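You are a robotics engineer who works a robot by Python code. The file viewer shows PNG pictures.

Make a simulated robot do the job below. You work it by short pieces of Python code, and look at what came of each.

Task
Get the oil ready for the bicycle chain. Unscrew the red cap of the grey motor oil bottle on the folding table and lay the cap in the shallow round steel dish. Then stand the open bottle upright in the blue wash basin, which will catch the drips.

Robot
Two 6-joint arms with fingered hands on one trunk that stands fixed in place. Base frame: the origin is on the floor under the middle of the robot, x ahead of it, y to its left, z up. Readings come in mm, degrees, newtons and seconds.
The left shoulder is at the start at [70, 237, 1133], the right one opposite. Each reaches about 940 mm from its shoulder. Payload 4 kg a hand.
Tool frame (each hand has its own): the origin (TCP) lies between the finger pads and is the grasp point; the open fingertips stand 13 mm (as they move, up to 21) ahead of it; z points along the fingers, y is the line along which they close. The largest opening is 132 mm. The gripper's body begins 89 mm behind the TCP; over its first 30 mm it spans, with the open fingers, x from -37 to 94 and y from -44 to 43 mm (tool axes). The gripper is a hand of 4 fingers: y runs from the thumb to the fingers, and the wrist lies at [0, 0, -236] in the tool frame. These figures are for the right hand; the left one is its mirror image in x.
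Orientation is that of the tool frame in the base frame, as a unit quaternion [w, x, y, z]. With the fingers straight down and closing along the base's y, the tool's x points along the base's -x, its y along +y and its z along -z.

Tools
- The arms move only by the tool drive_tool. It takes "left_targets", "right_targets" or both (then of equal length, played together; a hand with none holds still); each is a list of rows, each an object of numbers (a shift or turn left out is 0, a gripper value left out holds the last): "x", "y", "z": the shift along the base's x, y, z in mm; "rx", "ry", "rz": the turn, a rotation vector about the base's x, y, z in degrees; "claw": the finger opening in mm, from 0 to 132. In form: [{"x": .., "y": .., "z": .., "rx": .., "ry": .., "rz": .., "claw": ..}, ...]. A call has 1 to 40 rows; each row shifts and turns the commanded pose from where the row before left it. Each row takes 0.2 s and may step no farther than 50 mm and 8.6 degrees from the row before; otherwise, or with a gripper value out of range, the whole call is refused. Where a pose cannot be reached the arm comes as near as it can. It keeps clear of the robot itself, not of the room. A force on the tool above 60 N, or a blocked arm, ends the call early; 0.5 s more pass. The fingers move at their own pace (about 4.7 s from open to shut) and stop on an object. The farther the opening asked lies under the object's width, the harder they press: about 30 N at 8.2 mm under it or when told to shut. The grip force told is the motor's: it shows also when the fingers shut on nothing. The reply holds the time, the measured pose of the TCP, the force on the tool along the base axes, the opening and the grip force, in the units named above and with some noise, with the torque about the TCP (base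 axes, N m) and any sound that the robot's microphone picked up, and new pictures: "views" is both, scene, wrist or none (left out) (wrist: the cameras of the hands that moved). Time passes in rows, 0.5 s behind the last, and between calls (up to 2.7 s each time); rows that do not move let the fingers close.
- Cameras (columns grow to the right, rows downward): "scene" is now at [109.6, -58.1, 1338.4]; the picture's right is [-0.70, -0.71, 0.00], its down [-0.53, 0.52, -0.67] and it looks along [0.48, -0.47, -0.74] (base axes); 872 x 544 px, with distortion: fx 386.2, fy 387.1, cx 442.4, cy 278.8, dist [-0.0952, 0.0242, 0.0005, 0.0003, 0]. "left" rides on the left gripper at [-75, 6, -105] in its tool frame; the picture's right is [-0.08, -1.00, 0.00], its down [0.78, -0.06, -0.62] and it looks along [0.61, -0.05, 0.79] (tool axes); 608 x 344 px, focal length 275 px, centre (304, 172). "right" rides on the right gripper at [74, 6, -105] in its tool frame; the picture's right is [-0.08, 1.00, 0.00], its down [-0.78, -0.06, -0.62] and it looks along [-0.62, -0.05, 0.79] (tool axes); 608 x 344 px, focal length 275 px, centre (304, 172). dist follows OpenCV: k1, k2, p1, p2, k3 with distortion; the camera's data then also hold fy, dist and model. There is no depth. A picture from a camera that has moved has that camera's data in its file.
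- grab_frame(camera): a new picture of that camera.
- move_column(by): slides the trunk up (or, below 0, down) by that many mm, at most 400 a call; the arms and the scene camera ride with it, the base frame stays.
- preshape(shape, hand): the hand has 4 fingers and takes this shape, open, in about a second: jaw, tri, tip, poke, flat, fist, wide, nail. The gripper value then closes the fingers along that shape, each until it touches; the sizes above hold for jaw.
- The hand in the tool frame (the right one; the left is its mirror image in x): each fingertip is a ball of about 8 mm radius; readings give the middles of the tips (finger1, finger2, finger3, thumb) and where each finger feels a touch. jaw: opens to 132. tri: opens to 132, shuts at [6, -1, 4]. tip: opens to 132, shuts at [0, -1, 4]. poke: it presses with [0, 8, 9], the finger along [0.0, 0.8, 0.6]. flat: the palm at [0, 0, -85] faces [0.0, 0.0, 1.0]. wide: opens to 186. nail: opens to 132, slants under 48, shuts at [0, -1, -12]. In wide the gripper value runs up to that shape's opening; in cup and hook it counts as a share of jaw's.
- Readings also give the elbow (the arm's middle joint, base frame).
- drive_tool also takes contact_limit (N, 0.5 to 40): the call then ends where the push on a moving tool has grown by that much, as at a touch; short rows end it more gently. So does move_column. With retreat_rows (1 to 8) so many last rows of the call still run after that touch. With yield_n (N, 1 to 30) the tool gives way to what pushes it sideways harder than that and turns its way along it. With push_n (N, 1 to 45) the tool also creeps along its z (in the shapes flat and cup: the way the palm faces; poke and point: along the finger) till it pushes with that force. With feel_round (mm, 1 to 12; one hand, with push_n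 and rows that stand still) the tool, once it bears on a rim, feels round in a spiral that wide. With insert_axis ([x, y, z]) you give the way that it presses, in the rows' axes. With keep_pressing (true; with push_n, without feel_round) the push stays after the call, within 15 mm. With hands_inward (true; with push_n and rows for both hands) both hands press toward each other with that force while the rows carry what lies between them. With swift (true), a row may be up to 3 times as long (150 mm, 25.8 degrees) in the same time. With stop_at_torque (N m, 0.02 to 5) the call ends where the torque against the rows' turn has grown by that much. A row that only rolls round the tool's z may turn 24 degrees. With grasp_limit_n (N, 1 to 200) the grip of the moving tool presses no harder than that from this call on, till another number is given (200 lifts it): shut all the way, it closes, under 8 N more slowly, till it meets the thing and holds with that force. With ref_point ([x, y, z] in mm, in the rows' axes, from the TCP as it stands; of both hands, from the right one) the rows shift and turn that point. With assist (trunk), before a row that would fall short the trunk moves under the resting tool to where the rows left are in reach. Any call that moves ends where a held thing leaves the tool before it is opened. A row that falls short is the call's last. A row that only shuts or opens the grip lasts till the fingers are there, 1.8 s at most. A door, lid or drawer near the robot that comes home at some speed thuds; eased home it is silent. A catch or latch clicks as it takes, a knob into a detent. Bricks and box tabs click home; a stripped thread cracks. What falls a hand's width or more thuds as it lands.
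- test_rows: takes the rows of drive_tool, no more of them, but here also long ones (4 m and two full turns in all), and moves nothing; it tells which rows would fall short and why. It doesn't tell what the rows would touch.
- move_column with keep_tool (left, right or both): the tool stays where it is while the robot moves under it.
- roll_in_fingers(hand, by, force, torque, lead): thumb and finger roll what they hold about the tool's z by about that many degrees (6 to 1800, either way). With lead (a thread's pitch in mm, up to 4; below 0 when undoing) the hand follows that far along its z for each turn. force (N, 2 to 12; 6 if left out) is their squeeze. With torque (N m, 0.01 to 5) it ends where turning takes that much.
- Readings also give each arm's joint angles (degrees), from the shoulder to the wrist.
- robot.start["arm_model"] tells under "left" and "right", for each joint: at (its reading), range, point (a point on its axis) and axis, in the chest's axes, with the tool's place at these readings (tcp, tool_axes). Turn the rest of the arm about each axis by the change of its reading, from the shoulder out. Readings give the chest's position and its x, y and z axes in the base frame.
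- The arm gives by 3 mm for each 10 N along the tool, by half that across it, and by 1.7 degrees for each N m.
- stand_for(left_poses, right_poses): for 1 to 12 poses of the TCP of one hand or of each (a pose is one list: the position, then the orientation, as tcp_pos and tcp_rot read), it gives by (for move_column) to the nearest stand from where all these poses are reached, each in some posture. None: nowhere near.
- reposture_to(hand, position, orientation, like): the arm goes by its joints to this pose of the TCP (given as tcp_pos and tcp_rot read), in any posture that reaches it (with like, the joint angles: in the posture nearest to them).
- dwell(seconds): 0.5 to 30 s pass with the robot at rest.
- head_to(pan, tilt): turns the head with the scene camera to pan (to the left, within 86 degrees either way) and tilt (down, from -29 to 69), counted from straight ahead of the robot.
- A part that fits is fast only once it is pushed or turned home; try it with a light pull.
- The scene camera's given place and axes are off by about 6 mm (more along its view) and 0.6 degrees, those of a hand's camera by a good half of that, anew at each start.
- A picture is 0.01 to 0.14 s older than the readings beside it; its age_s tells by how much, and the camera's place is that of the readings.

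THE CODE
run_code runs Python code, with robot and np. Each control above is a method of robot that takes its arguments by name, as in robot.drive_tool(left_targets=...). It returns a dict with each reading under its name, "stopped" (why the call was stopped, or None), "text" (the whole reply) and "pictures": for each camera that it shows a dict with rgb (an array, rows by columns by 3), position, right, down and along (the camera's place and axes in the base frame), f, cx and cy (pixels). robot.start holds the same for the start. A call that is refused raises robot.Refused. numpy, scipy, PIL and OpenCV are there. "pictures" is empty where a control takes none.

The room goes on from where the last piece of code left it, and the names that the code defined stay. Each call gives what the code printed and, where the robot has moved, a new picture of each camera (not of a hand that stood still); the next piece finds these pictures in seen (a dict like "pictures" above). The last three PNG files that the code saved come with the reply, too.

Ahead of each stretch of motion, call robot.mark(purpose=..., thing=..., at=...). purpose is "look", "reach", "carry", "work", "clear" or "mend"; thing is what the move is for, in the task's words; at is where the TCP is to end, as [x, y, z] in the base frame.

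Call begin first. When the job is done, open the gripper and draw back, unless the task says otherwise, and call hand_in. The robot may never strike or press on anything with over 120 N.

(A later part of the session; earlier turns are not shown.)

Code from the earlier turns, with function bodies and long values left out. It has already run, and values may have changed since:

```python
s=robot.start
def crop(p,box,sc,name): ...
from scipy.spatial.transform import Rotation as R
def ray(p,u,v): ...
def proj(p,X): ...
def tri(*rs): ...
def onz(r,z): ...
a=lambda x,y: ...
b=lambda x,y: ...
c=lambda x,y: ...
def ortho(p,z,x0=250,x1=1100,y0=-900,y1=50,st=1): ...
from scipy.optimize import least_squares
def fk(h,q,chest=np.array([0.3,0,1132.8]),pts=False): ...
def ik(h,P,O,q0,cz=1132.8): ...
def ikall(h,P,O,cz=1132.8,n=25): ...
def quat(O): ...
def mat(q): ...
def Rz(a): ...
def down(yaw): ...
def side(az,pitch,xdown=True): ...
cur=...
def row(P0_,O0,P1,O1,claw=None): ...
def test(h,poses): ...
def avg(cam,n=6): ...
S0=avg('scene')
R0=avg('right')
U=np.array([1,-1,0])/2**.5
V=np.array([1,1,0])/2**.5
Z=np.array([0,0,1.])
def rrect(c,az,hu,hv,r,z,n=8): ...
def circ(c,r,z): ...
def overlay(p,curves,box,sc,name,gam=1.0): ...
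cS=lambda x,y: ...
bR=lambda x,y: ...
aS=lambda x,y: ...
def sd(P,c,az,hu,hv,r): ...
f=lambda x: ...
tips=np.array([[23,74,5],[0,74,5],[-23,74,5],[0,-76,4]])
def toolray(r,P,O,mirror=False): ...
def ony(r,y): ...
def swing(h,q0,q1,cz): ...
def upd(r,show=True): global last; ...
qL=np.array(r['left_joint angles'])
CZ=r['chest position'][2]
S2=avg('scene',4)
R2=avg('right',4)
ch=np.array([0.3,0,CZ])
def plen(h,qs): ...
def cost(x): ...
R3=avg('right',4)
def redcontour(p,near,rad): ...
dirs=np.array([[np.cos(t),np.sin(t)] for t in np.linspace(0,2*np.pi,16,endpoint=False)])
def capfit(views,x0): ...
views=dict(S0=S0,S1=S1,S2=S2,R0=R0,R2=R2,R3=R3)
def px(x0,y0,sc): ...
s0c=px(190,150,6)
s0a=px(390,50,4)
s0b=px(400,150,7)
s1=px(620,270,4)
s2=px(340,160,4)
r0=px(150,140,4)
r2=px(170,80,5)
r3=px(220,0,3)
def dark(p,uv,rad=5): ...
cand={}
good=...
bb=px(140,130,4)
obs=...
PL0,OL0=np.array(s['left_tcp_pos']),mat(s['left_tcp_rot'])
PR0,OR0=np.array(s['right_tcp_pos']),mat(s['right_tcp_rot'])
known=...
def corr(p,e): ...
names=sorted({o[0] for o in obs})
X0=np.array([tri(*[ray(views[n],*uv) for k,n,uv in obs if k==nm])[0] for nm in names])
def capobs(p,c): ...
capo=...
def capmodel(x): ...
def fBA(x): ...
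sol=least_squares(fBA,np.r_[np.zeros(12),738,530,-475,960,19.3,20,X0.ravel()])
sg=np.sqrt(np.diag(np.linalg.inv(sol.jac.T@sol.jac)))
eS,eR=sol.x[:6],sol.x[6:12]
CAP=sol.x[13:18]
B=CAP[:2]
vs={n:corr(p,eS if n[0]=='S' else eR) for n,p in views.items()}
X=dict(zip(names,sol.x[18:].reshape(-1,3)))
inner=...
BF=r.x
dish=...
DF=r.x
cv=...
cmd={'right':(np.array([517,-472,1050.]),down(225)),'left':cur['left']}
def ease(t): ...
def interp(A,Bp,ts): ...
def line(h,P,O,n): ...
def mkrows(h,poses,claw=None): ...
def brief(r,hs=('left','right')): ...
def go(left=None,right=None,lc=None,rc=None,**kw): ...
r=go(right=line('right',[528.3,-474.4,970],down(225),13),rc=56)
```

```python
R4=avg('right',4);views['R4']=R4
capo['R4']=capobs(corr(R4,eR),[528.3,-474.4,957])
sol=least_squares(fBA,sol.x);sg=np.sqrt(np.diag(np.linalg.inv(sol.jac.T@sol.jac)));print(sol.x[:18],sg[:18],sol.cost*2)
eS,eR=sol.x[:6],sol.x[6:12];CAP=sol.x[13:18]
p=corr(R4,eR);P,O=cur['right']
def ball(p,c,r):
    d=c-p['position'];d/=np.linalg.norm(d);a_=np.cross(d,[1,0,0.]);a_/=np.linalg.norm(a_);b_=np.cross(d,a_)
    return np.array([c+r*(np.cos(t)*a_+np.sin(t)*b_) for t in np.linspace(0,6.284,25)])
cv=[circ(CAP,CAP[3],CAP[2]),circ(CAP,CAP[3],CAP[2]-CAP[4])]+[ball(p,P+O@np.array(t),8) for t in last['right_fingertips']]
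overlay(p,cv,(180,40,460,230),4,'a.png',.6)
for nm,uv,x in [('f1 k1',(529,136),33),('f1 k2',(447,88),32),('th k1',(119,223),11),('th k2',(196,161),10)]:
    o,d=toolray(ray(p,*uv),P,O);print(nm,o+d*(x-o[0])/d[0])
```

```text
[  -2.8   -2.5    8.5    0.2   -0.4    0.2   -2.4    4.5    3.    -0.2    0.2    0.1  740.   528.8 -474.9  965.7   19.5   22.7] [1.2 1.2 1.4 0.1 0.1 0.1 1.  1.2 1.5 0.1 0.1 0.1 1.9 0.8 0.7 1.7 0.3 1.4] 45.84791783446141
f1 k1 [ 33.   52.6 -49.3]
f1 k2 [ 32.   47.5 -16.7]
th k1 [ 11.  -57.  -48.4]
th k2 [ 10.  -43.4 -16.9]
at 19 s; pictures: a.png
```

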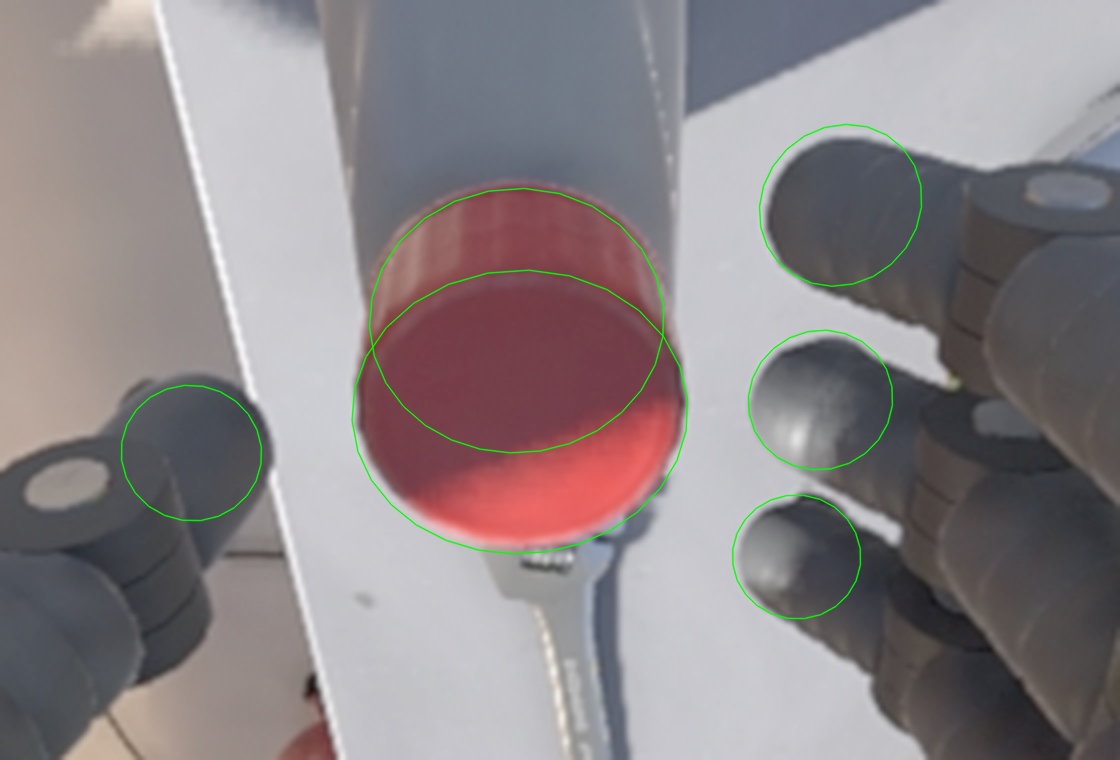

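```python
G=(np.array([528.6,-474.8,958.5]),down(225))
ps=line('right',*G,3)+[G,G,G]
r=go(right=ps,rc=[56,52,48,0,0,0])
```

```text
t 23.6 stopped None {"right joints allow a turn about the tool's z of": [130.0, -210.0]}
{'left_tcp_pos': [435.7, 367.8, 1287.9], 'left_tcp_rot': [0.0, 0.0, 1.0, 0.001], 'left_wrist_force': [-0.1, 0.5, 1.0], 'left_mean force': [0.0, -0.12, -0.01], 'left_wrist_torque': [0.01, -0.01, -0.02], 'left_width': 131.8, 'left_finger_force': 0.1, 'left_fingertips': [[-23.0, 73.8, 4.5], [-0.2, 73.9, 4.1], [23.2, 74.2, 5.3], [0.4, -76.0, 3.8]], 'left_joint angles': [-11.7, 140.2, 0.0, 121.2, 130.7, -55.7, 113.6]}
{'right_tcp_pos': [529.4, -475.8, 957.3], 'right_tcp_rot': [0.001, 0.923, 0.384, -0.002], 'right_wrist_force': [0.2, 0.6, -1.1], 'right_mean force': [-0.18, -0.62, -0.21], 'right_wrist_torque': [-0.06, -0.09, -0.05], 'right_width': 24.8, 'right_finger_force': 29.6, 'right_fingertips': [[22.5, 12.6, 5.3], [0.5, 24.5, 4.6], [-23.2, 2.0, 3.9], [0.2, -27.0, 2.9]], 'right_touch': [[19.4, 10.5, 5.3], [0.1, 19.0, 4.9], [-16.4, 0.9, 3.8], [-0.8, -19.2, 2.9]], 'right_joint angles': [17.4, 32.8, 0.0, 81.8, 31.5, -100.5, 40.4]}
at 24 s; pictures: scene, right
```

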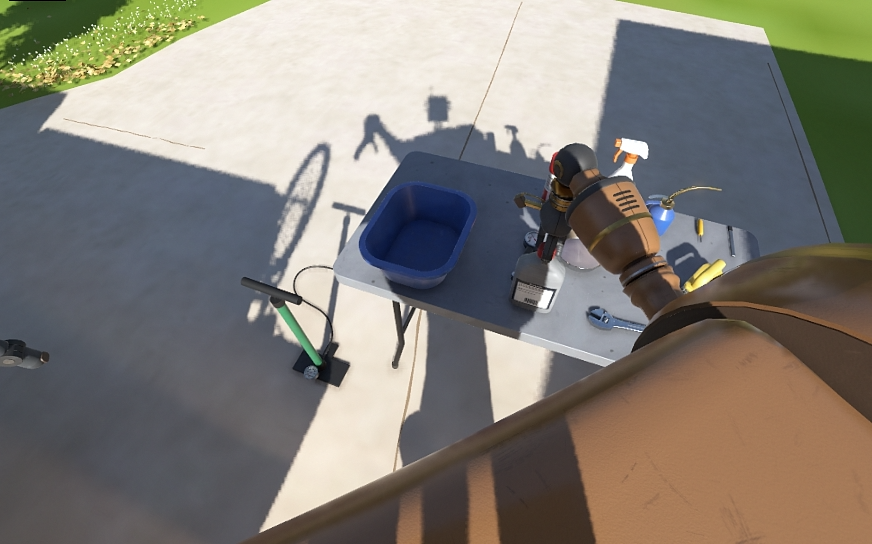

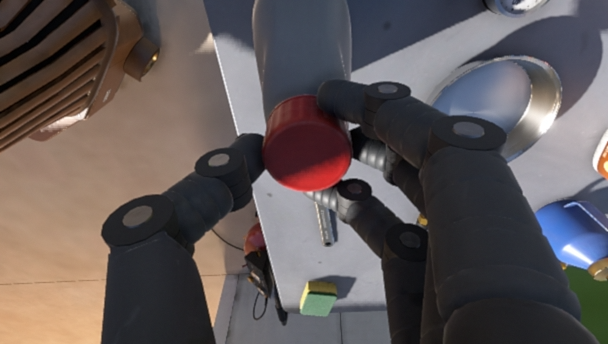

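```python
R5=avg('right',3)
AZ,TH=-76,26
PLpre=np.array([525,110,940.]);OLg=side(AZ,TH)
q2,e=ik('left',PLpre,OLg,[13,0,0,70,65,-88,-5],CZ);print(q2,e);swing('left',qL,q2,CZ)
robot.mark(purpose='reach',thing='grey motor oil bottle (left hand, to hold its body)',at=[567,-81,905])
try:
    r=upd(robot.reposture_to(hand='left',position=PLpre.tolist(),orientation=quat(OLg),like=q2.tolist()),False);brief(r)
    cmd['left']=(PLpre,OLg)
except robot.Refused as e: print('refused',e)
```

```text
[  5.3  10.5   0.   82.   74.3 -77.6   3.3] 1.7853395763145893e-13
0.0 [ 435.1  369.9 1289. ] [ 0. -0. -1.] elbow [ 156.4  466.1 1700.8] dev 0
0.12 [ 461.5  397.  1276.1] [ 0.1 -0.1 -1. ] elbow [ 134.1  533.9 1629.8] dev 40
0.25 [ 481.9  421.8 1247.5] [ 0.2 -0.3 -0.9] elbow [ 115.2  578.  1541.9] dev 80
0.38 [ 497.2  435.8 1202.3] [ 0.3 -0.4 -0.9] elbow [ 102.1  595.  1444.2] dev 118
0.5 [ 508.8  430.2 1143.1] [ 0.3 -0.5 -0.8] elbow [  96.2  583.4 1345.1] dev 147
0.62 [ 517.8  397.4 1076.5] [ 0.3 -0.6 -0.7] elbow [  97.9  544.3 1253. ] dev 157
0.75 [ 524.5  332.6 1012.5] [ 0.3 -0.7 -0.7] elbow [ 106.2  480.6 1175.6] dev 141
0.88 [527.7 235.3 962.9] [ 0.3 -0.8 -0.6] elbow [ 119.2  397.6 1119.5] dev 89
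1.0 [525. 110. 940.] [ 0.2 -0.9 -0.4] elbow [ 133.9  301.8 1089.5] dev 0
t 31.3 stopped None {}
{'left_tcp_pos': [525.3, 111.2, 940.1], 'left_tcp_rot': [0.418, 0.521, 0.668, -0.326], 'left_wrist_force': [-0.8, -0.5, 0.2], 'left_wrist_torque': [0.02, -0.02, 0.01], 'left_width': 131.9, 'left_finger_force': 0.1, 'left_fingertips': [[-23.0, 73.8, 4.5], [-0.2, 73.9, 4.1], [23.2, 74.2, 5.3], [0.4, -76.0, 3.8]], 'left_joint angles': [5.3, 10.6, 0.0, 82.0, 74.5, -77.6, 3.2]}
{'right_tcp_pos': [529.3, -475.9, 957.5], 'right_tcp_rot': [0.001, 0.923, 0.384, -0.002], 'right_wrist_force': [-0.2, 0.1, -2.1], 'right_wrist_torque': [-0.12, -0.01, -0.02], 'right_width': 24.6, 'right_finger_force': 30.2, 'right_fingertips': [[22.5, 12.6, 5.3], [0.5, 24.5, 4.6], [-22.9, 2.3, 4.3], [0.2, -27.0, 2.9]], 'right_touch': [[19.2, 8.9, 5.3], [0.2, 18.8, 5.3], [-16.8, 2.3, 5.1], [0.2, -20.1, 2.8]], 'right_joint angles': [17.4, 32.8, 0.0, 81.7, 31.3, -100.5, 40.4]}
at 31 s; pictures: scene, left
```

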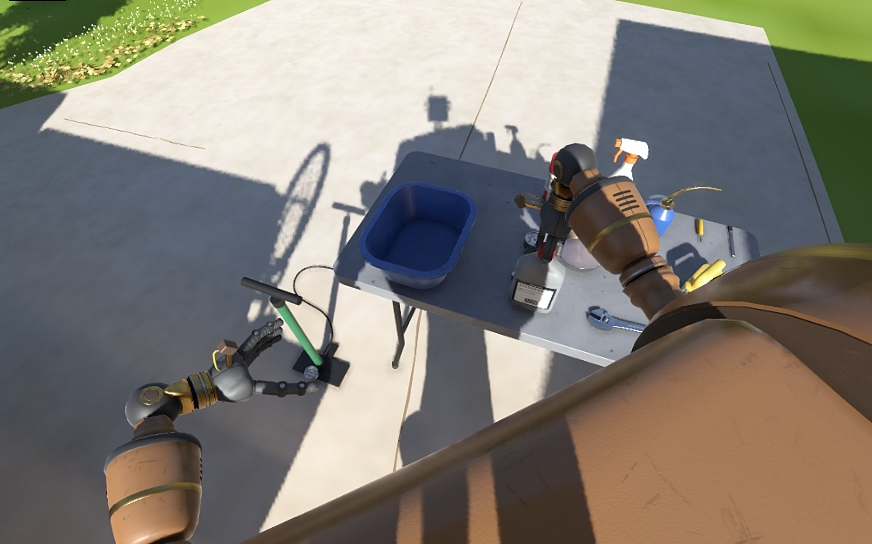

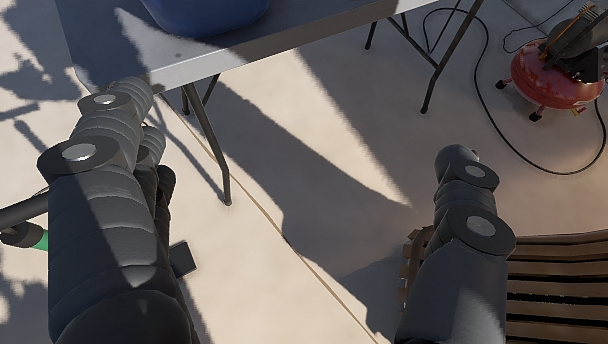

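```python
def uv2(u,v,z): return u*U+v*V+z*Z
H=np.array([575,-112,975.]);YH=104.5
def bez(cs,t):
    cs=[np.array(c,float) for c in cs]
    while len(cs)>1: cs=[a_*(1-t)+b_*t for a_,b_ in zip(cs[:-1],cs[1:])]
    return cs[0]
LIFT=G[0]+[0,0,30]
lift=interp(G,(LIFT,down(225)),ease(np.arange(1,6)/5))
n=28;ts=np.arange(1,n+1)/n
carry=[(bez([LIFT,uv2(600,50,990),uv2(490,190,985),H],ease(t)),down(225+(YH-225)*ease(np.clip((t-.12)/.88,0,1)))) for t in ts]
q=np.array(last['right_joint angles'])
for P,O in carry[::3]+carry[-1:]:
    q,e=ik('right',P,O,q,CZ);print(P,q,round(e,1),'basin gap',sd(P[None],BF[:2],BF[2],BF[3]+18,BF[4]+18,BF[5]+18)-64)
da=np.array([np.cos(np.radians(AZ)),np.sin(np.radians(AZ)),0])
for E in (32,20,0):
    LG=H-E*da+[0,0,-217.5+135]
    rp=[(LIFT,down(225)),carry[13],carry[-1],carry[-1]]+[(H,down(YH+a_)) for a_ in range(20,330,20)]
    lp=[cmd['left']]*3+[(LG,OLg)]*(len(rp)-3)
    print(E,robot.test_rows(left_targets=mkrows('left',lp),right_targets=mkrows('right',rp))['text'])
```

```text
[ 527.8 -473.8  988.5] [  18.1   34.5    0.    85.2   33.8 -104.1   42.2] 0.0 basin gap [139.2]
[ 518.  -459.7  988.7] [  16.    34.3    0.    88.9   34.1 -105.    44.6] 0.0 basin gap [136.1]
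[ 502.8 -428.5  988.7] [  12.9   32.3    0.    95.    33.  -107.2   54.9] 0.0 basin gap [126.3]
[ 490.8 -380.7  988.2] [  11.    26.5    0.   101.1   27.9 -110.9   71.8] 0.0 basin gap [109.2]
[ 488.6 -320.3  986.8] [  11.    16.1    0.   104.6   17.5 -115.    90.3] 0.1 basin gap [87.8]
[ 498.8 -255.6  984.4] [  12.1    3.7    0.   103.8    4.1 -115.   108.6] 7.1 basin gap [67.9]
[ 519.4 -196.4  981.4] [  15.6   -6.9    0.    99.1   -7.3 -114.7  127.8] 0.0 basin gap [55.]
[ 544.7 -150.4  978.3] [  19.4  -13.2    0.    92.   -13.4 -111.3  147.1] 0.0 basin gap [49.7]
[ 566.2 -121.8  975.9] [  22.9  -16.     0.    85.4  -15.5 -108.5  161.9] 0.0 basin gap [48.7]
[ 575. -112.  975.] [  24.4  -16.7    0.    82.6  -15.9 -107.4  167.7] 0.0 basin gap [48.9]
[ 575. -112.  975.] [  24.4  -16.7    0.    82.6  -15.9 -107.4  167.7] 0.0 basin gap [48.9]
32 left hand would fall short: row 4, 5, 6, 7, 8, 9, 10, 11, 12, 13, 14, 15, 16, 17, 18, 19, 20 (row 4: the arm would meet the robot's body; short by 28.0 mm and 0.0 degrees; the last pose is in reach with the trunk moved by -650.0 mm; with assist the robot looks for a place from which the rows are in reach)
right hand would fall short: row 2, 3, 4, 5, 6, 7, 8, 9, 10, 11, 12, 13, 14, 15, 16, 17, 18, 19, 20 (row 2: joint 5 at its end (1 is at the shoulder); short by 10.0 mm and 3.0 degrees; no clear posture reaches the last pose from here; it does with the tool turned by [6.0, 14.0, 0.0] degrees about the base axes; with assist the robot looks for a place from which the rows are in reach)
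left fingertips at the last pose, as now bent (base frame): [[643.0, -77.0, 911.0], [640.0, -67.0, 890.0], [638.0, -58.0, 870.0], [494.0, -103.0, 891.0]]
right fingertips at the last pose, as now bent (base frame): [[553.0, -127.0, 970.0], [553.0, -102.0, 970.0], [582.0, -90.0, 970.0], [598.0, -123.0, 972.0]]
20 left hand would fall short: row 4, 5, 6, 7, 8, 9, 10, 11, 12, 13, 14, 15, 16, 17, 18, 19, 20 (row 4: the arm would meet the robot's body; short by 40.0 mm and 0.0 degrees; the last pose is in reach with the trunk moved by -650.0 mm; with assist the robot looks for a place from which the rows are in reach)
right hand would fall short: row 2, 3, 4, 5, 6, 7, 8, 9, 10, 11, 12, 13, 14, 15, 16, 17, 18, 19, 20 (row 2: joint 5 at its end (1 is at the shoulder); short by 10.0 mm and 3.0 degrees; no clear posture reaches the last pose from here; it does with the tool turned by [6.0, 14.0, 0.0] degrees about the base axes; with assist the robot looks for a place from which the rows are in reach)
left fingertips at the last pose, as now bent (base frame): [[646.0, -89.0, 911.0], [643.0, -79.0, 890.0], [641.0, -69.0, 870.0], [497.0, -114.0, 891.0]]
right fingertips at the last pose, as now bent (base frame): [[553.0, -127.0, 970.0], [553.0, -102.0, 970.0], [582.0, -90.0, 970.0], [598.0, -123.0, 972.0]]
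0 left hand would fall short: row 4, 5, 6, 7, 8, 9, 10, 11, 12, 13, 14, 15, 16, 17, 18, 19, 20 (row 4: the arm would meet the robot's body; short by 62.0 mm and 0.0 degrees; the last pose is in reach with the trunk moved by -700.0 mm; with assist the robot looks for a place from which the rows are in reach)
right hand would fall short: row 2, 3, 4, 5, 6, 7, 8, 9, 10, 11, 12, 13, 14, 15, 16, 17, 18, 19, 20 (row 2: joint 5 at its end (1 is at the shoulder); short by 10.0 mm and 3.0 degrees; no clear posture reaches the last pose from here; it does with the tool turned by [6.0, 14.0, 0.0] degrees about the base axes; with assist the robot looks for a place from which the rows are in reach)
left fingertips at the last pose, as now bent (base frame): [[650.0, -108.0, 911.0], [648.0, -98.0, 890.0], [645.0, -89.0, 870.0], [502.0, -134.0, 891.0]]
right fingertips at the last pose, as now bent (base frame): [[553.0, -127.0, 970.0], [553.0, -102.0, 970.0], [582.0, -90.0, 970.0], [598.0, -123.0, 972.0]]
at 31 s; pictures: scene
```

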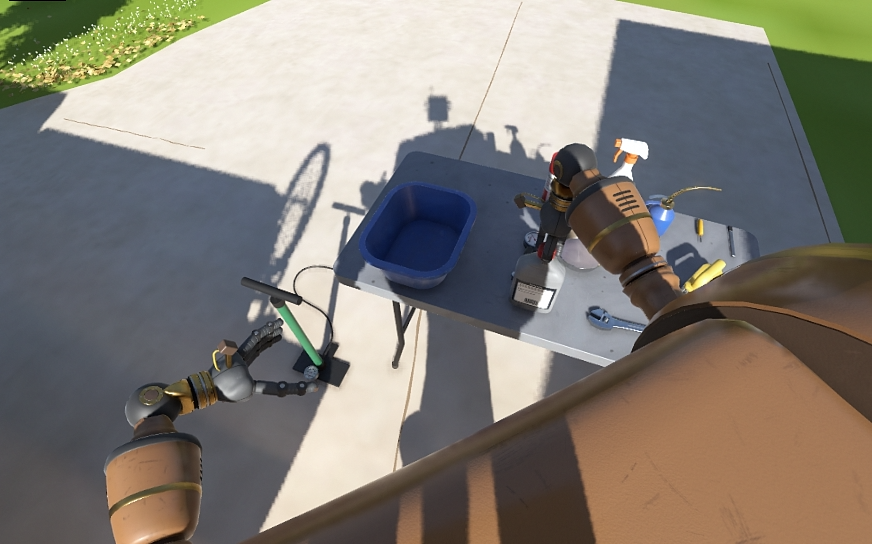

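```python
import re,time
def tst(h,poses):
    t=robot.test_rows(**{h+'_targets':mkrows(h,poses)})
    return t.get(h+' hand would fall short')
t0=time.time()
for j1 in (10,25,40,55,70,85):
  for el in (30,75):
    lo,hi=-23,0;msg=None
    for it in range(5):
        m=(lo+hi)/2
        W=fk('left',np.array([j1,m,0,el,0,0,0.]),ch,True)[2][5]
        O=side(-60,26-(j1+el-80));P=W+O[:,2]*236
        t=tst('left',[(P+[-60,200,0],O),(P,O)])
        if t and t!='none' and 'row' in t: lo=m;msg=t
        else: hi=m
    print(j1,el,round(hi,1),W,(msg or '')[:100])
print(time.time()-t0)
```

```text
10 30 -9.3 [357.3 128.  817. ] row 2 (row 2: the arm would meet the robot's body; short by 11.0 mm and 0.0 degrees; no clear postur
10 75 -9.3 [ 499.6  159.3 1035.4] row 2 (row 2: the arm would meet the robot's body; short by 5.0 mm and 0.0 degrees; the last pose is
25 30 -10.8 [506.8 111.5 915.1] row 2 (row 2: the arm would meet the robot's body; short by 6.0 mm and 0.0 degrees; no clear posture
25 75 -11.5 [ 587.2  135.8 1164.3] row 2 (row 2: the arm would meet the robot's body; short by 9.0 mm and 0.0 degrees; the last pose is
40 30 -15.8 [ 617.    46.2 1058.1] row 2 (row 2: the arm would meet the robot's body; short by 41.0 mm and 0.0 degrees; the last pose i
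40 75 -15.8 [ 634.5  101.1 1314.3] row 2 (row 2: the arm would meet the robot's body; short by 8.0 mm and 0.0 degrees; the last pose is
55 30 -19.4 [ 688.    14.2 1218.6] row 2 (row 2: the arm would meet the robot's body; short by 48.0 mm and 0.0 degrees; the last pose i
55 75 -20.1 [ 637.8   67.1 1471.2] row 2 (row 2: the arm would meet the robot's body; short by 13.0 mm and 0.0 degrees; the last pose i
70 30 -22.3 [ 712.4  -17.2 1390.1] 
70 75 -22.3 [ 605.6   55.9 1618.5] 
85 30 -22.3 [ 702.8  -17.2 1557.9] 
85 75 -22.3 [ 540.5   55.9 1751. ] 
4.338169574737549
at 31 s; pictures: scene
```

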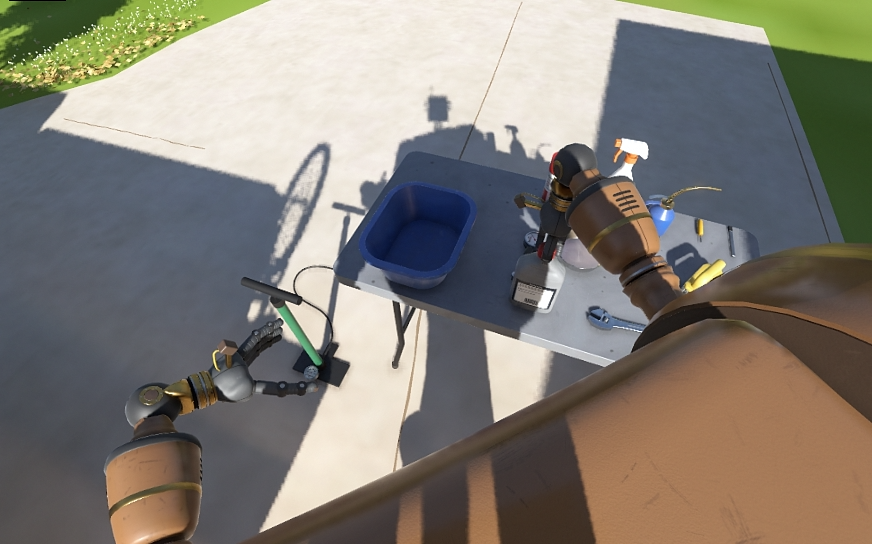

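```python
vs={n:corr(p,eS if n[0]=='S' else eR) for n,p in views.items()}
for p in [(212,148),(192,268),(692,412),(728,482),(843,437),(878,398),(845,335)]:
    r=toolray(ray(vs['S0'],480+p[0]/3-.5,p[1]/3-.5),PR0,OR0);print(p,ony(r,0),ony(r,15))
for p in [(158,503),(205,517),(228,622),(186,607)]:
    r=toolray(ray(vs['S1'],240+p[0]/5-.5,170+p[1]/5-.5),PL0,OL0,True);print(p,ony(r,-5),ony(r,5),ony(r,15))
H=np.array([712,-150,1118.])
n=34;ts=np.arange(1,n+1)/n
carry=[(bez([LIFT,[560,-478,1080],[690,-520,1150],[705,-330,1120],H],ease(t)),down(225+(YH-225)*ease(np.clip((t-.1)/.9,0,1)))) for t in ts]
q=np.array(last['right_joint angles'])
for P,O in carry[::2]+carry[-1:]:
    q,e=ik('right',P,O,q,CZ);print(P,q,round(e,1),'gap',sd(P[None],BF[:2],BF[2],BF[3]+18,BF[4]+18,BF[5]+18)-64,'over',round(P[2]-218.5-865))
print(tst('right',lift+carry))
for E in (32,20,0):
    LG=H-E*da+[0,0,-217.5+136]
    rp=[(LIFT,down(225)),carry[10],carry[17],carry[-1],carry[-1]]+[(H,down(YH+a_)) for a_ in range(10,330,10)]
    lp=[cmd['left']]*3+[(LG-100*da,OLg)]+[(LG,OLg)]*(len(rp)-4)
    print(E,robot.test_rows(left_targets=mkrows('left',lp),right_targets=mkrows('right',rp))['text'][:400],ik('left',LG,OLg,q2,CZ))
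for cz in (1060,1100,1140):
    for P in ([772,-220,1035],[772,-220,880]):
        print(cz,P,ik('left',np.array(P,float),side(-74,26),[67,-22,0,20,50,-60,19],cz),tst('left',[(LG,OLg),(np.array(P)+[0,0,CZ-cz],side(-74,26))]))
```

```text
(212, 148) [ -60.1    0.  -131.3] [ -50.9   15.  -136.1]
(192, 268) [ -60.1    0.  -101.2] [ -51.    15.  -107.7]
(692, 412) [  67.8    0.  -109. ] [  70.1   15.  -115. ]
(728, 482) [ 80.7   0.  -98. ] [  82.2   15.  -104.6]
(843, 437) [  95.4    0.  -114.6] [  96.2   15.  -120.3]
(878, 398) [  97.1    0.  -123.6] [  97.8   15.  -128.8]
(845, 335) [  86.5    0.  -132.4] [  87.7   15.  -137.1]
(158, 503) [ -61.7   -5.  -143.7] [ -54.4    5.  -136.4] [ -47.1   15.  -129.2]
(205, 517) [ -50.8   -5.  -133.2] [ -43.2    5.  -125.7] [ -35.5   15.  -118.2]
(228, 622) [ -52.9   -5.  -104.9] [-45.3   5.  -96.5] [-37.8  15.  -88.1]
(186, 607) [ -62.7   -5.  -115.9] [ -55.4    5.  -107.9] [-48.2  15.  -99.8]
[ 528.9 -474.8  989.4] [  18.4   34.6    0.    84.9   33.7 -104.2   42. ] 0.0 gap [139.2] over -94
[ 531.6 -475.2  996.5] [  19.2   34.7    0.    85.    33.8 -105.    42. ] 0.0 gap [137.5] over -87
[ 537.8 -476.1 1009.4] [  20.9   34.7    0.    84.7   33.7 -106.5   42.8] 0.0 gap [133.9] over -74
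[ 548.4 -477.7 1026.7] [  23.8   34.3    0.    83.6   33.  -108.5   45.8] 0.0 gap [127.5] over -57
[ 563.9 -478.8 1046.5] [  27.9   33.4    0.    81.4   31.3 -110.6   50.6] 0.0 gap [117.5] over -37
[ 583.8 -477.8 1066.9] [  32.8   31.6    0.    78.    28.5 -112.5   56.8] 0.0 gap [102.7] over -17
[ 606.7 -471.9 1085.7] [  38.1   29.1    0.    73.8   24.7 -113.7   64.6] 0.0 gap [82.5] over 2
[ 630.3 -458.6 1101.4] [  43.2   26.     0.    69.5   20.5 -114.3   74.1] 0.0 gap [56.4] over 18
[ 652.5 -436.1 1112.9] [  47.3   22.2    0.    65.7   16.3 -114.3   85.4] 0.0 gap [24.8] over 29
[ 671.6 -404.  1119.9] [  50.3   18.     0.    63.    12.5 -114.2   98.2] 0.0 gap [-11.4] over 36
[ 686.4 -363.8 1123. ] [  52.2   13.4    0.    61.3    8.9 -114.   111.7] 0.0 gap [-50.5] over 40
[ 697.  -318.4 1123.3] [  53.3    8.5    0.    60.2    5.5 -113.7  125.4] 0.0 gap [-90.2] over 40
[ 703.8 -271.9 1121.9] [  54.     3.6    0.    59.2    2.3 -113.2  138.3] 0.0 gap [-128.1] over 38
[ 707.8 -228.5 1120.3] [  54.5   -0.8    0.    57.9   -0.5 -112.4  149.9] 0.0 gap [-127.5] over 37
[ 710.1 -192.2 1118.9] [  55.2   -4.4    0.    56.3   -2.7 -111.5  159.5] 0.0 gap [-103.6] over 35
[ 711.4 -165.8 1118.3] [  55.8   -7.     0.    54.7   -4.2 -110.6  166.6] 0.0 gap [-86.1] over 35
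[ 711.9 -151.8 1118. ] [  56.2   -8.3    0.    53.7   -4.9 -110.1  170.4] 0.0 gap [-76.6] over 35
[ 712. -150. 1118.] [  56.2   -8.5    0.    53.6   -5.  -110.   170.9] 0.0 gap [-75.4] over 34
None
32 right hand would fall short: row 4 (row 4: joint 5 at its end (1 is at the shoulder); short by 230.0 mm and 53.0 degrees; another posture of the arm reaches the last pose; with assist the robot looks for a place from which the rows are in reach)
left fingertips at the last pose, as now bent (base frame): [[780.0, -115.0, 1055.0], [777.0, -105.0, 1034.0], [775.0, -96.0, 1014.0], [631.0, -141.0, 103 (array([ 40.6, -13.9,   0. ,  44.7,  52.8, -66.9,   7.3]), np.float64(2.854469899401069e-13))
20 right hand would fall short: row 4 (row 4: joint 5 at its end (1 is at the shoulder); short by 230.0 mm and 53.0 degrees; another posture of the arm reaches the last pose; with assist the robot looks for a place from which the rows are in reach)
left fingertips at the last pose, as now bent (base frame): [[783.0, -127.0, 1055.0], [780.0, -117.0, 1034.0], [778.0, -107.0, 1014.0], [634.0, -152.0, 10 (array([ 42.1, -14.7,   0. ,  41.7,  52.8, -65.3,   6.6]), np.float64(2.4165811950485605e-13))
0 right hand would fall short: row 4 (row 4: joint 5 at its end (1 is at the shoulder); short by 230.0 mm and 53.0 degrees; another posture of the arm reaches the last pose; with assist the robot looks for a place from which the rows are in reach)
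left fingertips at the last pose, as now bent (base frame): [[787.0, -146.0, 1055.0], [785.0, -136.0, 1034.0], [782.0, -127.0, 1014.0], [639.0, -172.0, 10 (array([ 45.2, -16. ,   0. ,  35.7,  53.3, -62.3,   4.9]), np.float64(1.5681515293808321e-12))
1060 [772, -220, 1035] (array([ 83. , -21.9,   0. ,  26.6,  47.6, -69.2,  36.4]), np.float64(9.20427228647168e-13)) row 2 (row 2: the arm would meet the robot's body; short by 340.0 mm and 2.0 degrees; another posture of the arm reaches the last pose; with assist the robot looks for a place from which the rows are in reach)
1060 [772, -220, 880] (array([ 69.1, -21.9,   0. ,  26.8,  47.9, -62.4,  24.5]), np.float64(4.89527486900071e-13)) row 2 (row 2: the arm would meet the robot's body; short by 173.0 mm and 1.0 degrees; another posture of the arm reaches the last pose; with assist the robot looks for a place from which the rows are in reach)
1100 [772, -220, 1035] (array([ 77.6, -22.2,   0. ,  30.1,  46.3, -68.7,  34.7]), np.float64(1.173998609284416e-12)) row 2 (row 2: the arm would meet the robot's body; short by 300.0 mm and 1.0 degrees; another posture of the arm reaches the last pose; with assist the robot looks for a place from which the rows are in reach)
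1100 [772, -220, 880] (array([ 70.1, -21.4,   0. ,  18.4,  51.8, -57.8,  17.6]), np.float64(3.6870452486161867e-13)) row 2 (row 2: the arm would meet the robot's body; short by 106.0 mm and 1.0 degrees; another posture of the arm reaches the last pose; with assist the robot looks for a place from which the rows are in reach)
1140 [772, -220, 1035] (array([ 73.5, -22.2,   0. ,  31.1,  45.9, -67.3,  32. ]), np.float64(6.0005006057860865e-12)) row 2 (row 2: the arm would meet the robot's body; short by 257.0 mm and 1.0 degrees; another posture of the arm reaches the last pose; with assist the robot looks for a place from which the rows are in reach)
1140 [772, -220, 880] (array([ 70.9, -21.1,   0. ,  10.2,  56.3, -53.1,  10.2]), np.float64(5.091392483705381)) row 2 (row 2: the arm is stretched; short by 12.0 mm and 0.0 degrees; the last pose is in reach with the trunk moved by -50.0 mm; with assist the robot looks for a place from which the rows are in reach)
at 31 s; pictures: scene
```

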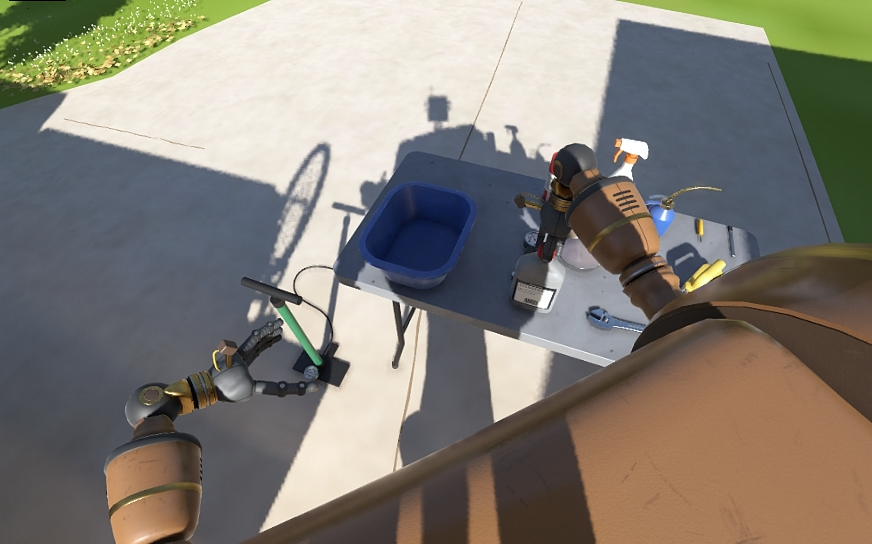

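```python
LG=H-30*da+[0,0,-217.5+136]
for dy in (0,-10,-20,-30,-40): print(dy,tst('left',[(LG-100*da,OLg),(LG+[0,dy,0],OLg)]))
for dz in (30,60,100,150,200,300,370): print('dz',dz,ik('left',LG+[0,0,dz],OLg,q2,CZ)[0],(tst('left',[(LG-100*da,OLg),(LG-100*da+[0,0,dz],OLg),(LG+[0,0,dz],OLg)]) or '')[:90])
for cz in (1060,1100):
    up=np.array([0,0,CZ-cz]);O=side(-74,26)
    print(cz,tst('left',[(LG-100*da,OLg),(LG-100*da+up,OLg),(LG+up,OLg),(np.array([772,-220,1035])+up,O),(np.array([772,-220,950])+up,O),(np.array([772,-220,875])+up,O)]))
```

```text
0 None
-10 None
-20 None
-30 None
-40 row 2 (row 2: the arm would meet the robot's body; short by 9.0 mm and 0.0 degrees; the last pose is in reach with the trunk moved by -400.0 mm; with assist the robot looks for a place from which the rows are in reach)
dz 30 [ 39.9 -14.7   0.   50.7  50.3 -70.   12.1] 
dz 60 [ 39.8 -15.3   0.   55.9  48.5 -73.   16.3] 
dz 100 [ 40.4 -16.    0.   61.3  46.6 -76.7  21.4] 
dz 150 [ 42.4 -16.8   0.   66.3  45.1 -80.8  27. ] row 3 (row 3: the arm would meet the robot's body; short by 3.0 mm and 0.0 degrees; the la
dz 200 [ 45.3 -17.4   0.   69.6  44.2 -84.5  32.1] 
dz 300 [ 53.8 -17.9   0.   72.2  44.1 -90.3  41.3] 
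dz 370 [ 61.3 -17.6   0.   70.8  45.3 -93.   46.9] 
1060 None
1100 None
at 31 s; pictures: scene
```

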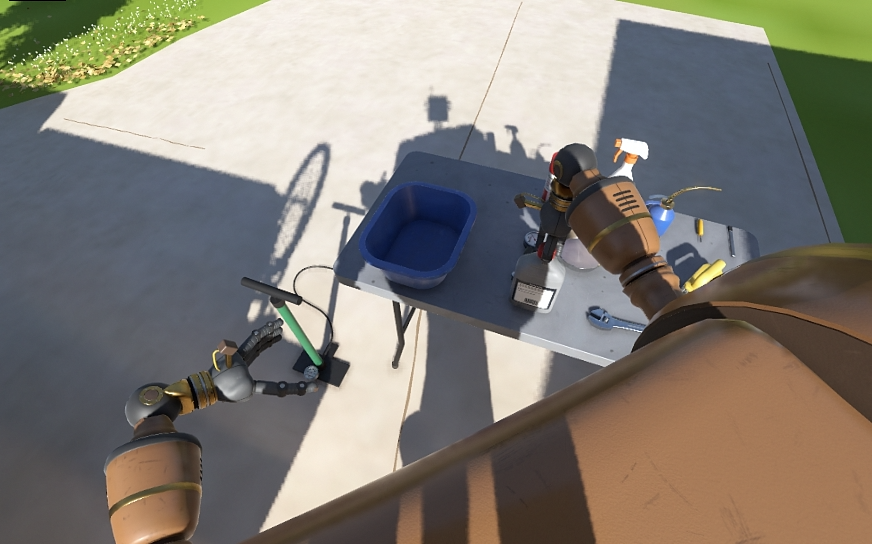

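```python
H=np.array([722,-125,1118.])
robot.mark(purpose='carry',thing='grey motor oil bottle (to the left hand)',at=H.tolist())
LIFT=G[0]+[0,0,20]
r=go(right=line('right',LIFT,down(225),5))
```

```text
t 32.7 stopped None {"right joints allow a turn about the tool's z of": [130.0, -210.0]}
{'left_tcp_pos': [525.3, 111.0, 940.2], 'left_tcp_rot': [0.418, 0.521, 0.669, -0.326], 'left_wrist_force': [0.8, -0.2, 0.3], 'left_wrist_torque': [-0.02, 0.01, -0.01], 'left_width': 131.9, 'left_finger_force': 0.0, 'left_fingertips': [[-23.0, 73.8, 4.5], [-0.2, 73.9, 4.1], [23.2, 74.2, 5.3], [0.4, -76.0, 3.8]], 'left_joint angles': [5.2, 10.6, 0.0, 82.1, 74.6, -77.6, 3.3]}
{'right_tcp_pos': [528.7, -475.1, 979.1], 'right_tcp_rot': [0.001, 0.923, 0.384, -0.003], 'right_wrist_force': [-1.1, 0.0, -7.7], 'right_wrist_torque': [-0.03, 0.0, -0.01], 'right_width': 24.4, 'right_finger_force': 30.2, 'right_fingertips': [[22.5, 12.6, 5.3], [0.5, 24.5, 4.6], [-22.9, 2.3, 4.3], [0.2, -27.0, 2.9]], 'right_touch': [[19.3, 9.3, 5.2], [0.0, 19.0, 5.4], [-17.9, 1.8, 5.0], [0.3, -20.5, 2.7]], 'right_joint angles': [18.1, 34.0, 0.0, 84.0, 32.8, -103.2, 41.4]}
at 33 s; pictures: scene, right
```

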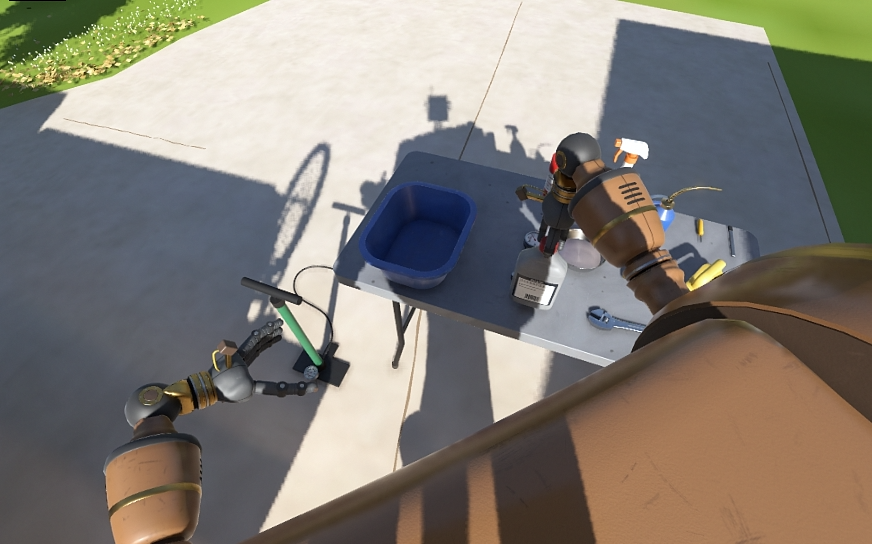

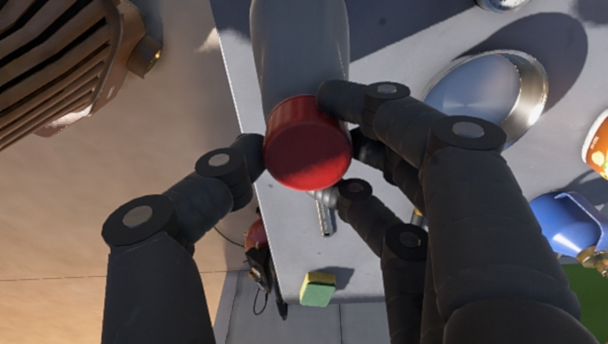

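```python
AZ=-75;OLg=side(AZ,TH);da=np.array([np.cos(np.radians(AZ)),np.sin(np.radians(AZ)),0]);YH=106
n=34;ts=np.arange(1,n+1)/n
carry=[(bez([LIFT,[545,-477,1080],[715,-540,1150],[712,-330,1120],H],ease(t)),down(225+(YH-225)*ease(np.clip((t-.12)/.88,0,1)))) for t in ts]
q=np.array(last['right_joint angles'])
for P,O in carry[::3]:
    q,e=ik('right',P,O,q,CZ);print(P,q,round(e,1),'gap',sd(P[None],BF[:2],BF[2],BF[3]+18,BF[4]+18,BF[5]+18)-64,'over',round(P[2]-218.5-865))
LG=H-30*da+[0,0,-217.5+136]
lp=interp(cmd['left'],(LG-70*da,OLg),ease(np.clip((ts-.3)/.7,0,1)))
t=robot.test_rows(left_targets=mkrows('left',lp),right_targets=mkrows('right',carry));print(t['text'])
if 'fall short' not in t['text']:
    r=go(left=lp,right=carry,lc=[132]*26+[95]*8)
```

```text
[ 528.8 -474.8  979.5] [  18.    34.     0.    83.9   33.1 -103.    41.5] 0.0 gap [139.3] over -104
[ 532.4 -475.6  993.7] [  19.2   34.5    0.    84.5   33.5 -104.7   41.8] 0.0 gap [137.3] over -90
[ 545.2 -478.5 1020.4] [  22.9   34.5    0.    83.7   33.2 -107.7   44.4] 0.0 gap [130.3] over -63
[ 571.5 -481.5 1052.9] [  29.7   33.     0.    79.7   30.4 -111.    51.1] 0.0 gap [114.1] over -31
[ 608.7 -477.  1083.7] [  38.6   29.3    0.    72.5   24.6 -113.    61.2] 0.0 gap [84.7] over 0
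[ 648.4 -454.5 1106.8] [  46.9   24.1    0.    64.6   17.7 -113.    75.6] 0.0 gap [40.8] over 23
[ 681.5 -407.9 1119.7] [  52.5   17.8    0.    59.    11.6 -112.3   94.5] 0.0 gap [-15.6] over 36
[ 703.  -339.9 1123.4] [  55.    10.4    0.    56.6    6.4 -111.9  115.8] 0.0 gap [-79.1] over 40
[ 714.  -262.6 1121.9] [  56.     2.6    0.    55.2    1.5 -111.3  136.6] 0.0 gap [-141.9] over 38
[ 718.8 -192.2 1119.5] [  57.1   -4.3    0.    52.5   -2.5 -109.7  154.3] 0.0 gap [-109.9] over 36
[ 721.2 -143.  1118.3] [  58.6   -8.9    0.    49.    -4.8 -107.8  166.8] 0.0 gap [-77.] over 35
[ 722. -125. 1118.] [  59.4  -10.5    0.    47.1   -5.6 -106.9  171.4] 0.0 gap [-64.9] over 34
every row is in reach
left fingertips at the last pose, as now bent (base frame): [[772.0, -23.0, 1055.0], [769.0, -14.0, 1034.0], [766.0, -4.0, 1014.0], [624.0, -52.0, 1035.0]]
right fingertips at the last pose, as now bent (base frame): [[716.0, -151.0, 1113.0], [699.0, -132.0, 1113.0], [713.0, -104.0, 1113.0], [747.0, -118.0, 1115.0]]
t 40.5 stopped None {"left joints allow a turn about the tool's z of": [180.0, -160.0], "right joints allow a turn about the tool's z of": [0.0, -340.0]}
{'left_tcp_pos': [695.9, -28.3, 1036.6], 'left_tcp_rot': [0.419, 0.517, 0.674, -0.321], 'left_wrist_force': [-0.6, -0.4, 0.0], 'left_wrist_torque': [0.01, 0.05, -0.01], 'left_width': 94.2, 'left_finger_force': 0.2, 'left_fingertips': [[-22.8, 55.5, 5.9], [0.0, 55.4, 5.8], [22.8, 55.6, 5.9], [1.1, -57.5, 3.9]], 'left_joint angles': [34.6, -6.1, 0.0, 57.1, 57.0, -74.5, 10.0]}
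{'right_tcp_pos': [721.7, -125.1, 1118.5], 'right_tcp_rot': [0.001, 0.799, -0.601, -0.001], 'right_wrist_force': [0.0, 0.3, -7.6], 'right_wrist_torque': [0.05, 0.04, -0.01], 'right_width': 24.5, 'right_finger_force': 29.7, 'right_fingertips': [[22.5, 12.6, 5.3], [0.5, 24.5, 4.6], [-22.9, 2.3, 4.3], [0.2, -27.0, 2.9]], 'right_touch': [[18.2, 8.0, 4.5], [0.0, 19.3, 4.9], [-17.1, 2.5, 5.6], [-0.6, -20.6, 3.4]], 'right_joint angles': [59.2, -10.6, 0.0, 47.8, -5.7, -107.5, 171.3]}
at 41 s; pictures: scene, right, left
```

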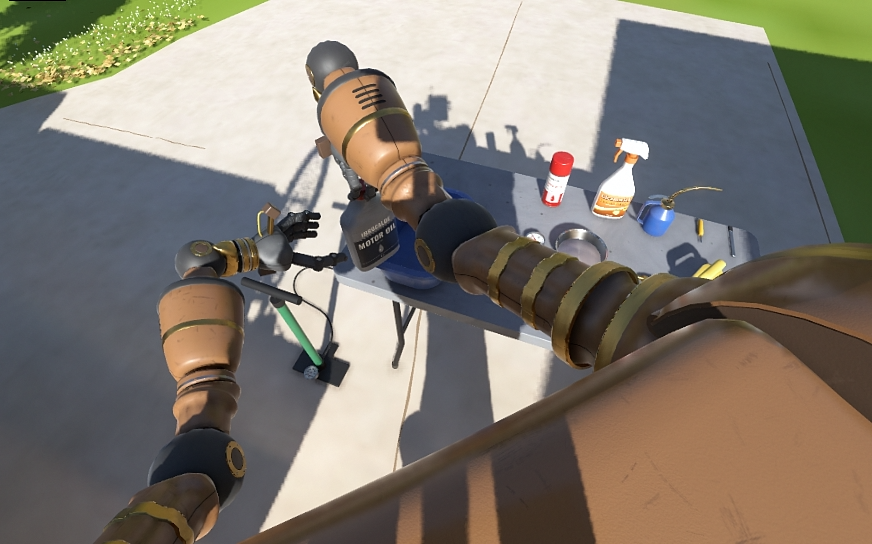

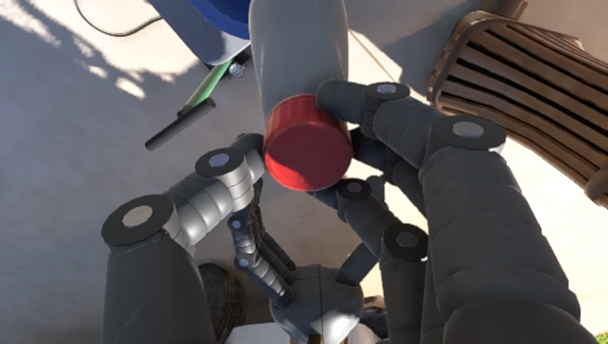

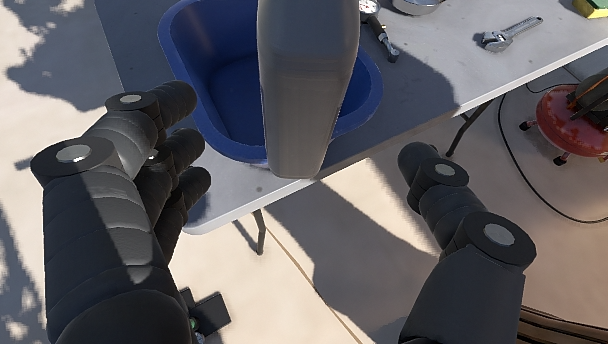

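```python
L6=avg('left',4);S6=corr(avg('scene',4),eS);R6=corr(avg('right',3),eR)
P,O=cur['right'];C=P+O@[0.8,-1,0];zb=P[2]-218
def bottle(C,az,zb,ht=27.5,hw=58,r=14): return [rrect(C,az,hw,ht,r,zb+3),rrect(C,az,hw,ht,r,zb+75),rrect(C,az,hw,ht,r,zb+148),circ(C,19,zb+203),circ(C,19,zb+226)]
PLc,OLc=cur['left']
cv=bottle(C,-74.6,zb)
overlay(L6,cv+[ball(L6,PLc+OLc@np.array(t),8) for t in last['left_fingertips']]+[rrect(BF,*BF[2:]),rrect(BF,BF[2],120,88,50,745)],(130,0,470,230),4,'a.png',.6)
overlay(S6,cv,(240,150,440,300),6,'b.png',.6)
overlay(R6,cv,(200,0,420,344),3,'c.png',.6);
```

```text
at 41 s; pictures: a.png, b.png, c.png
```

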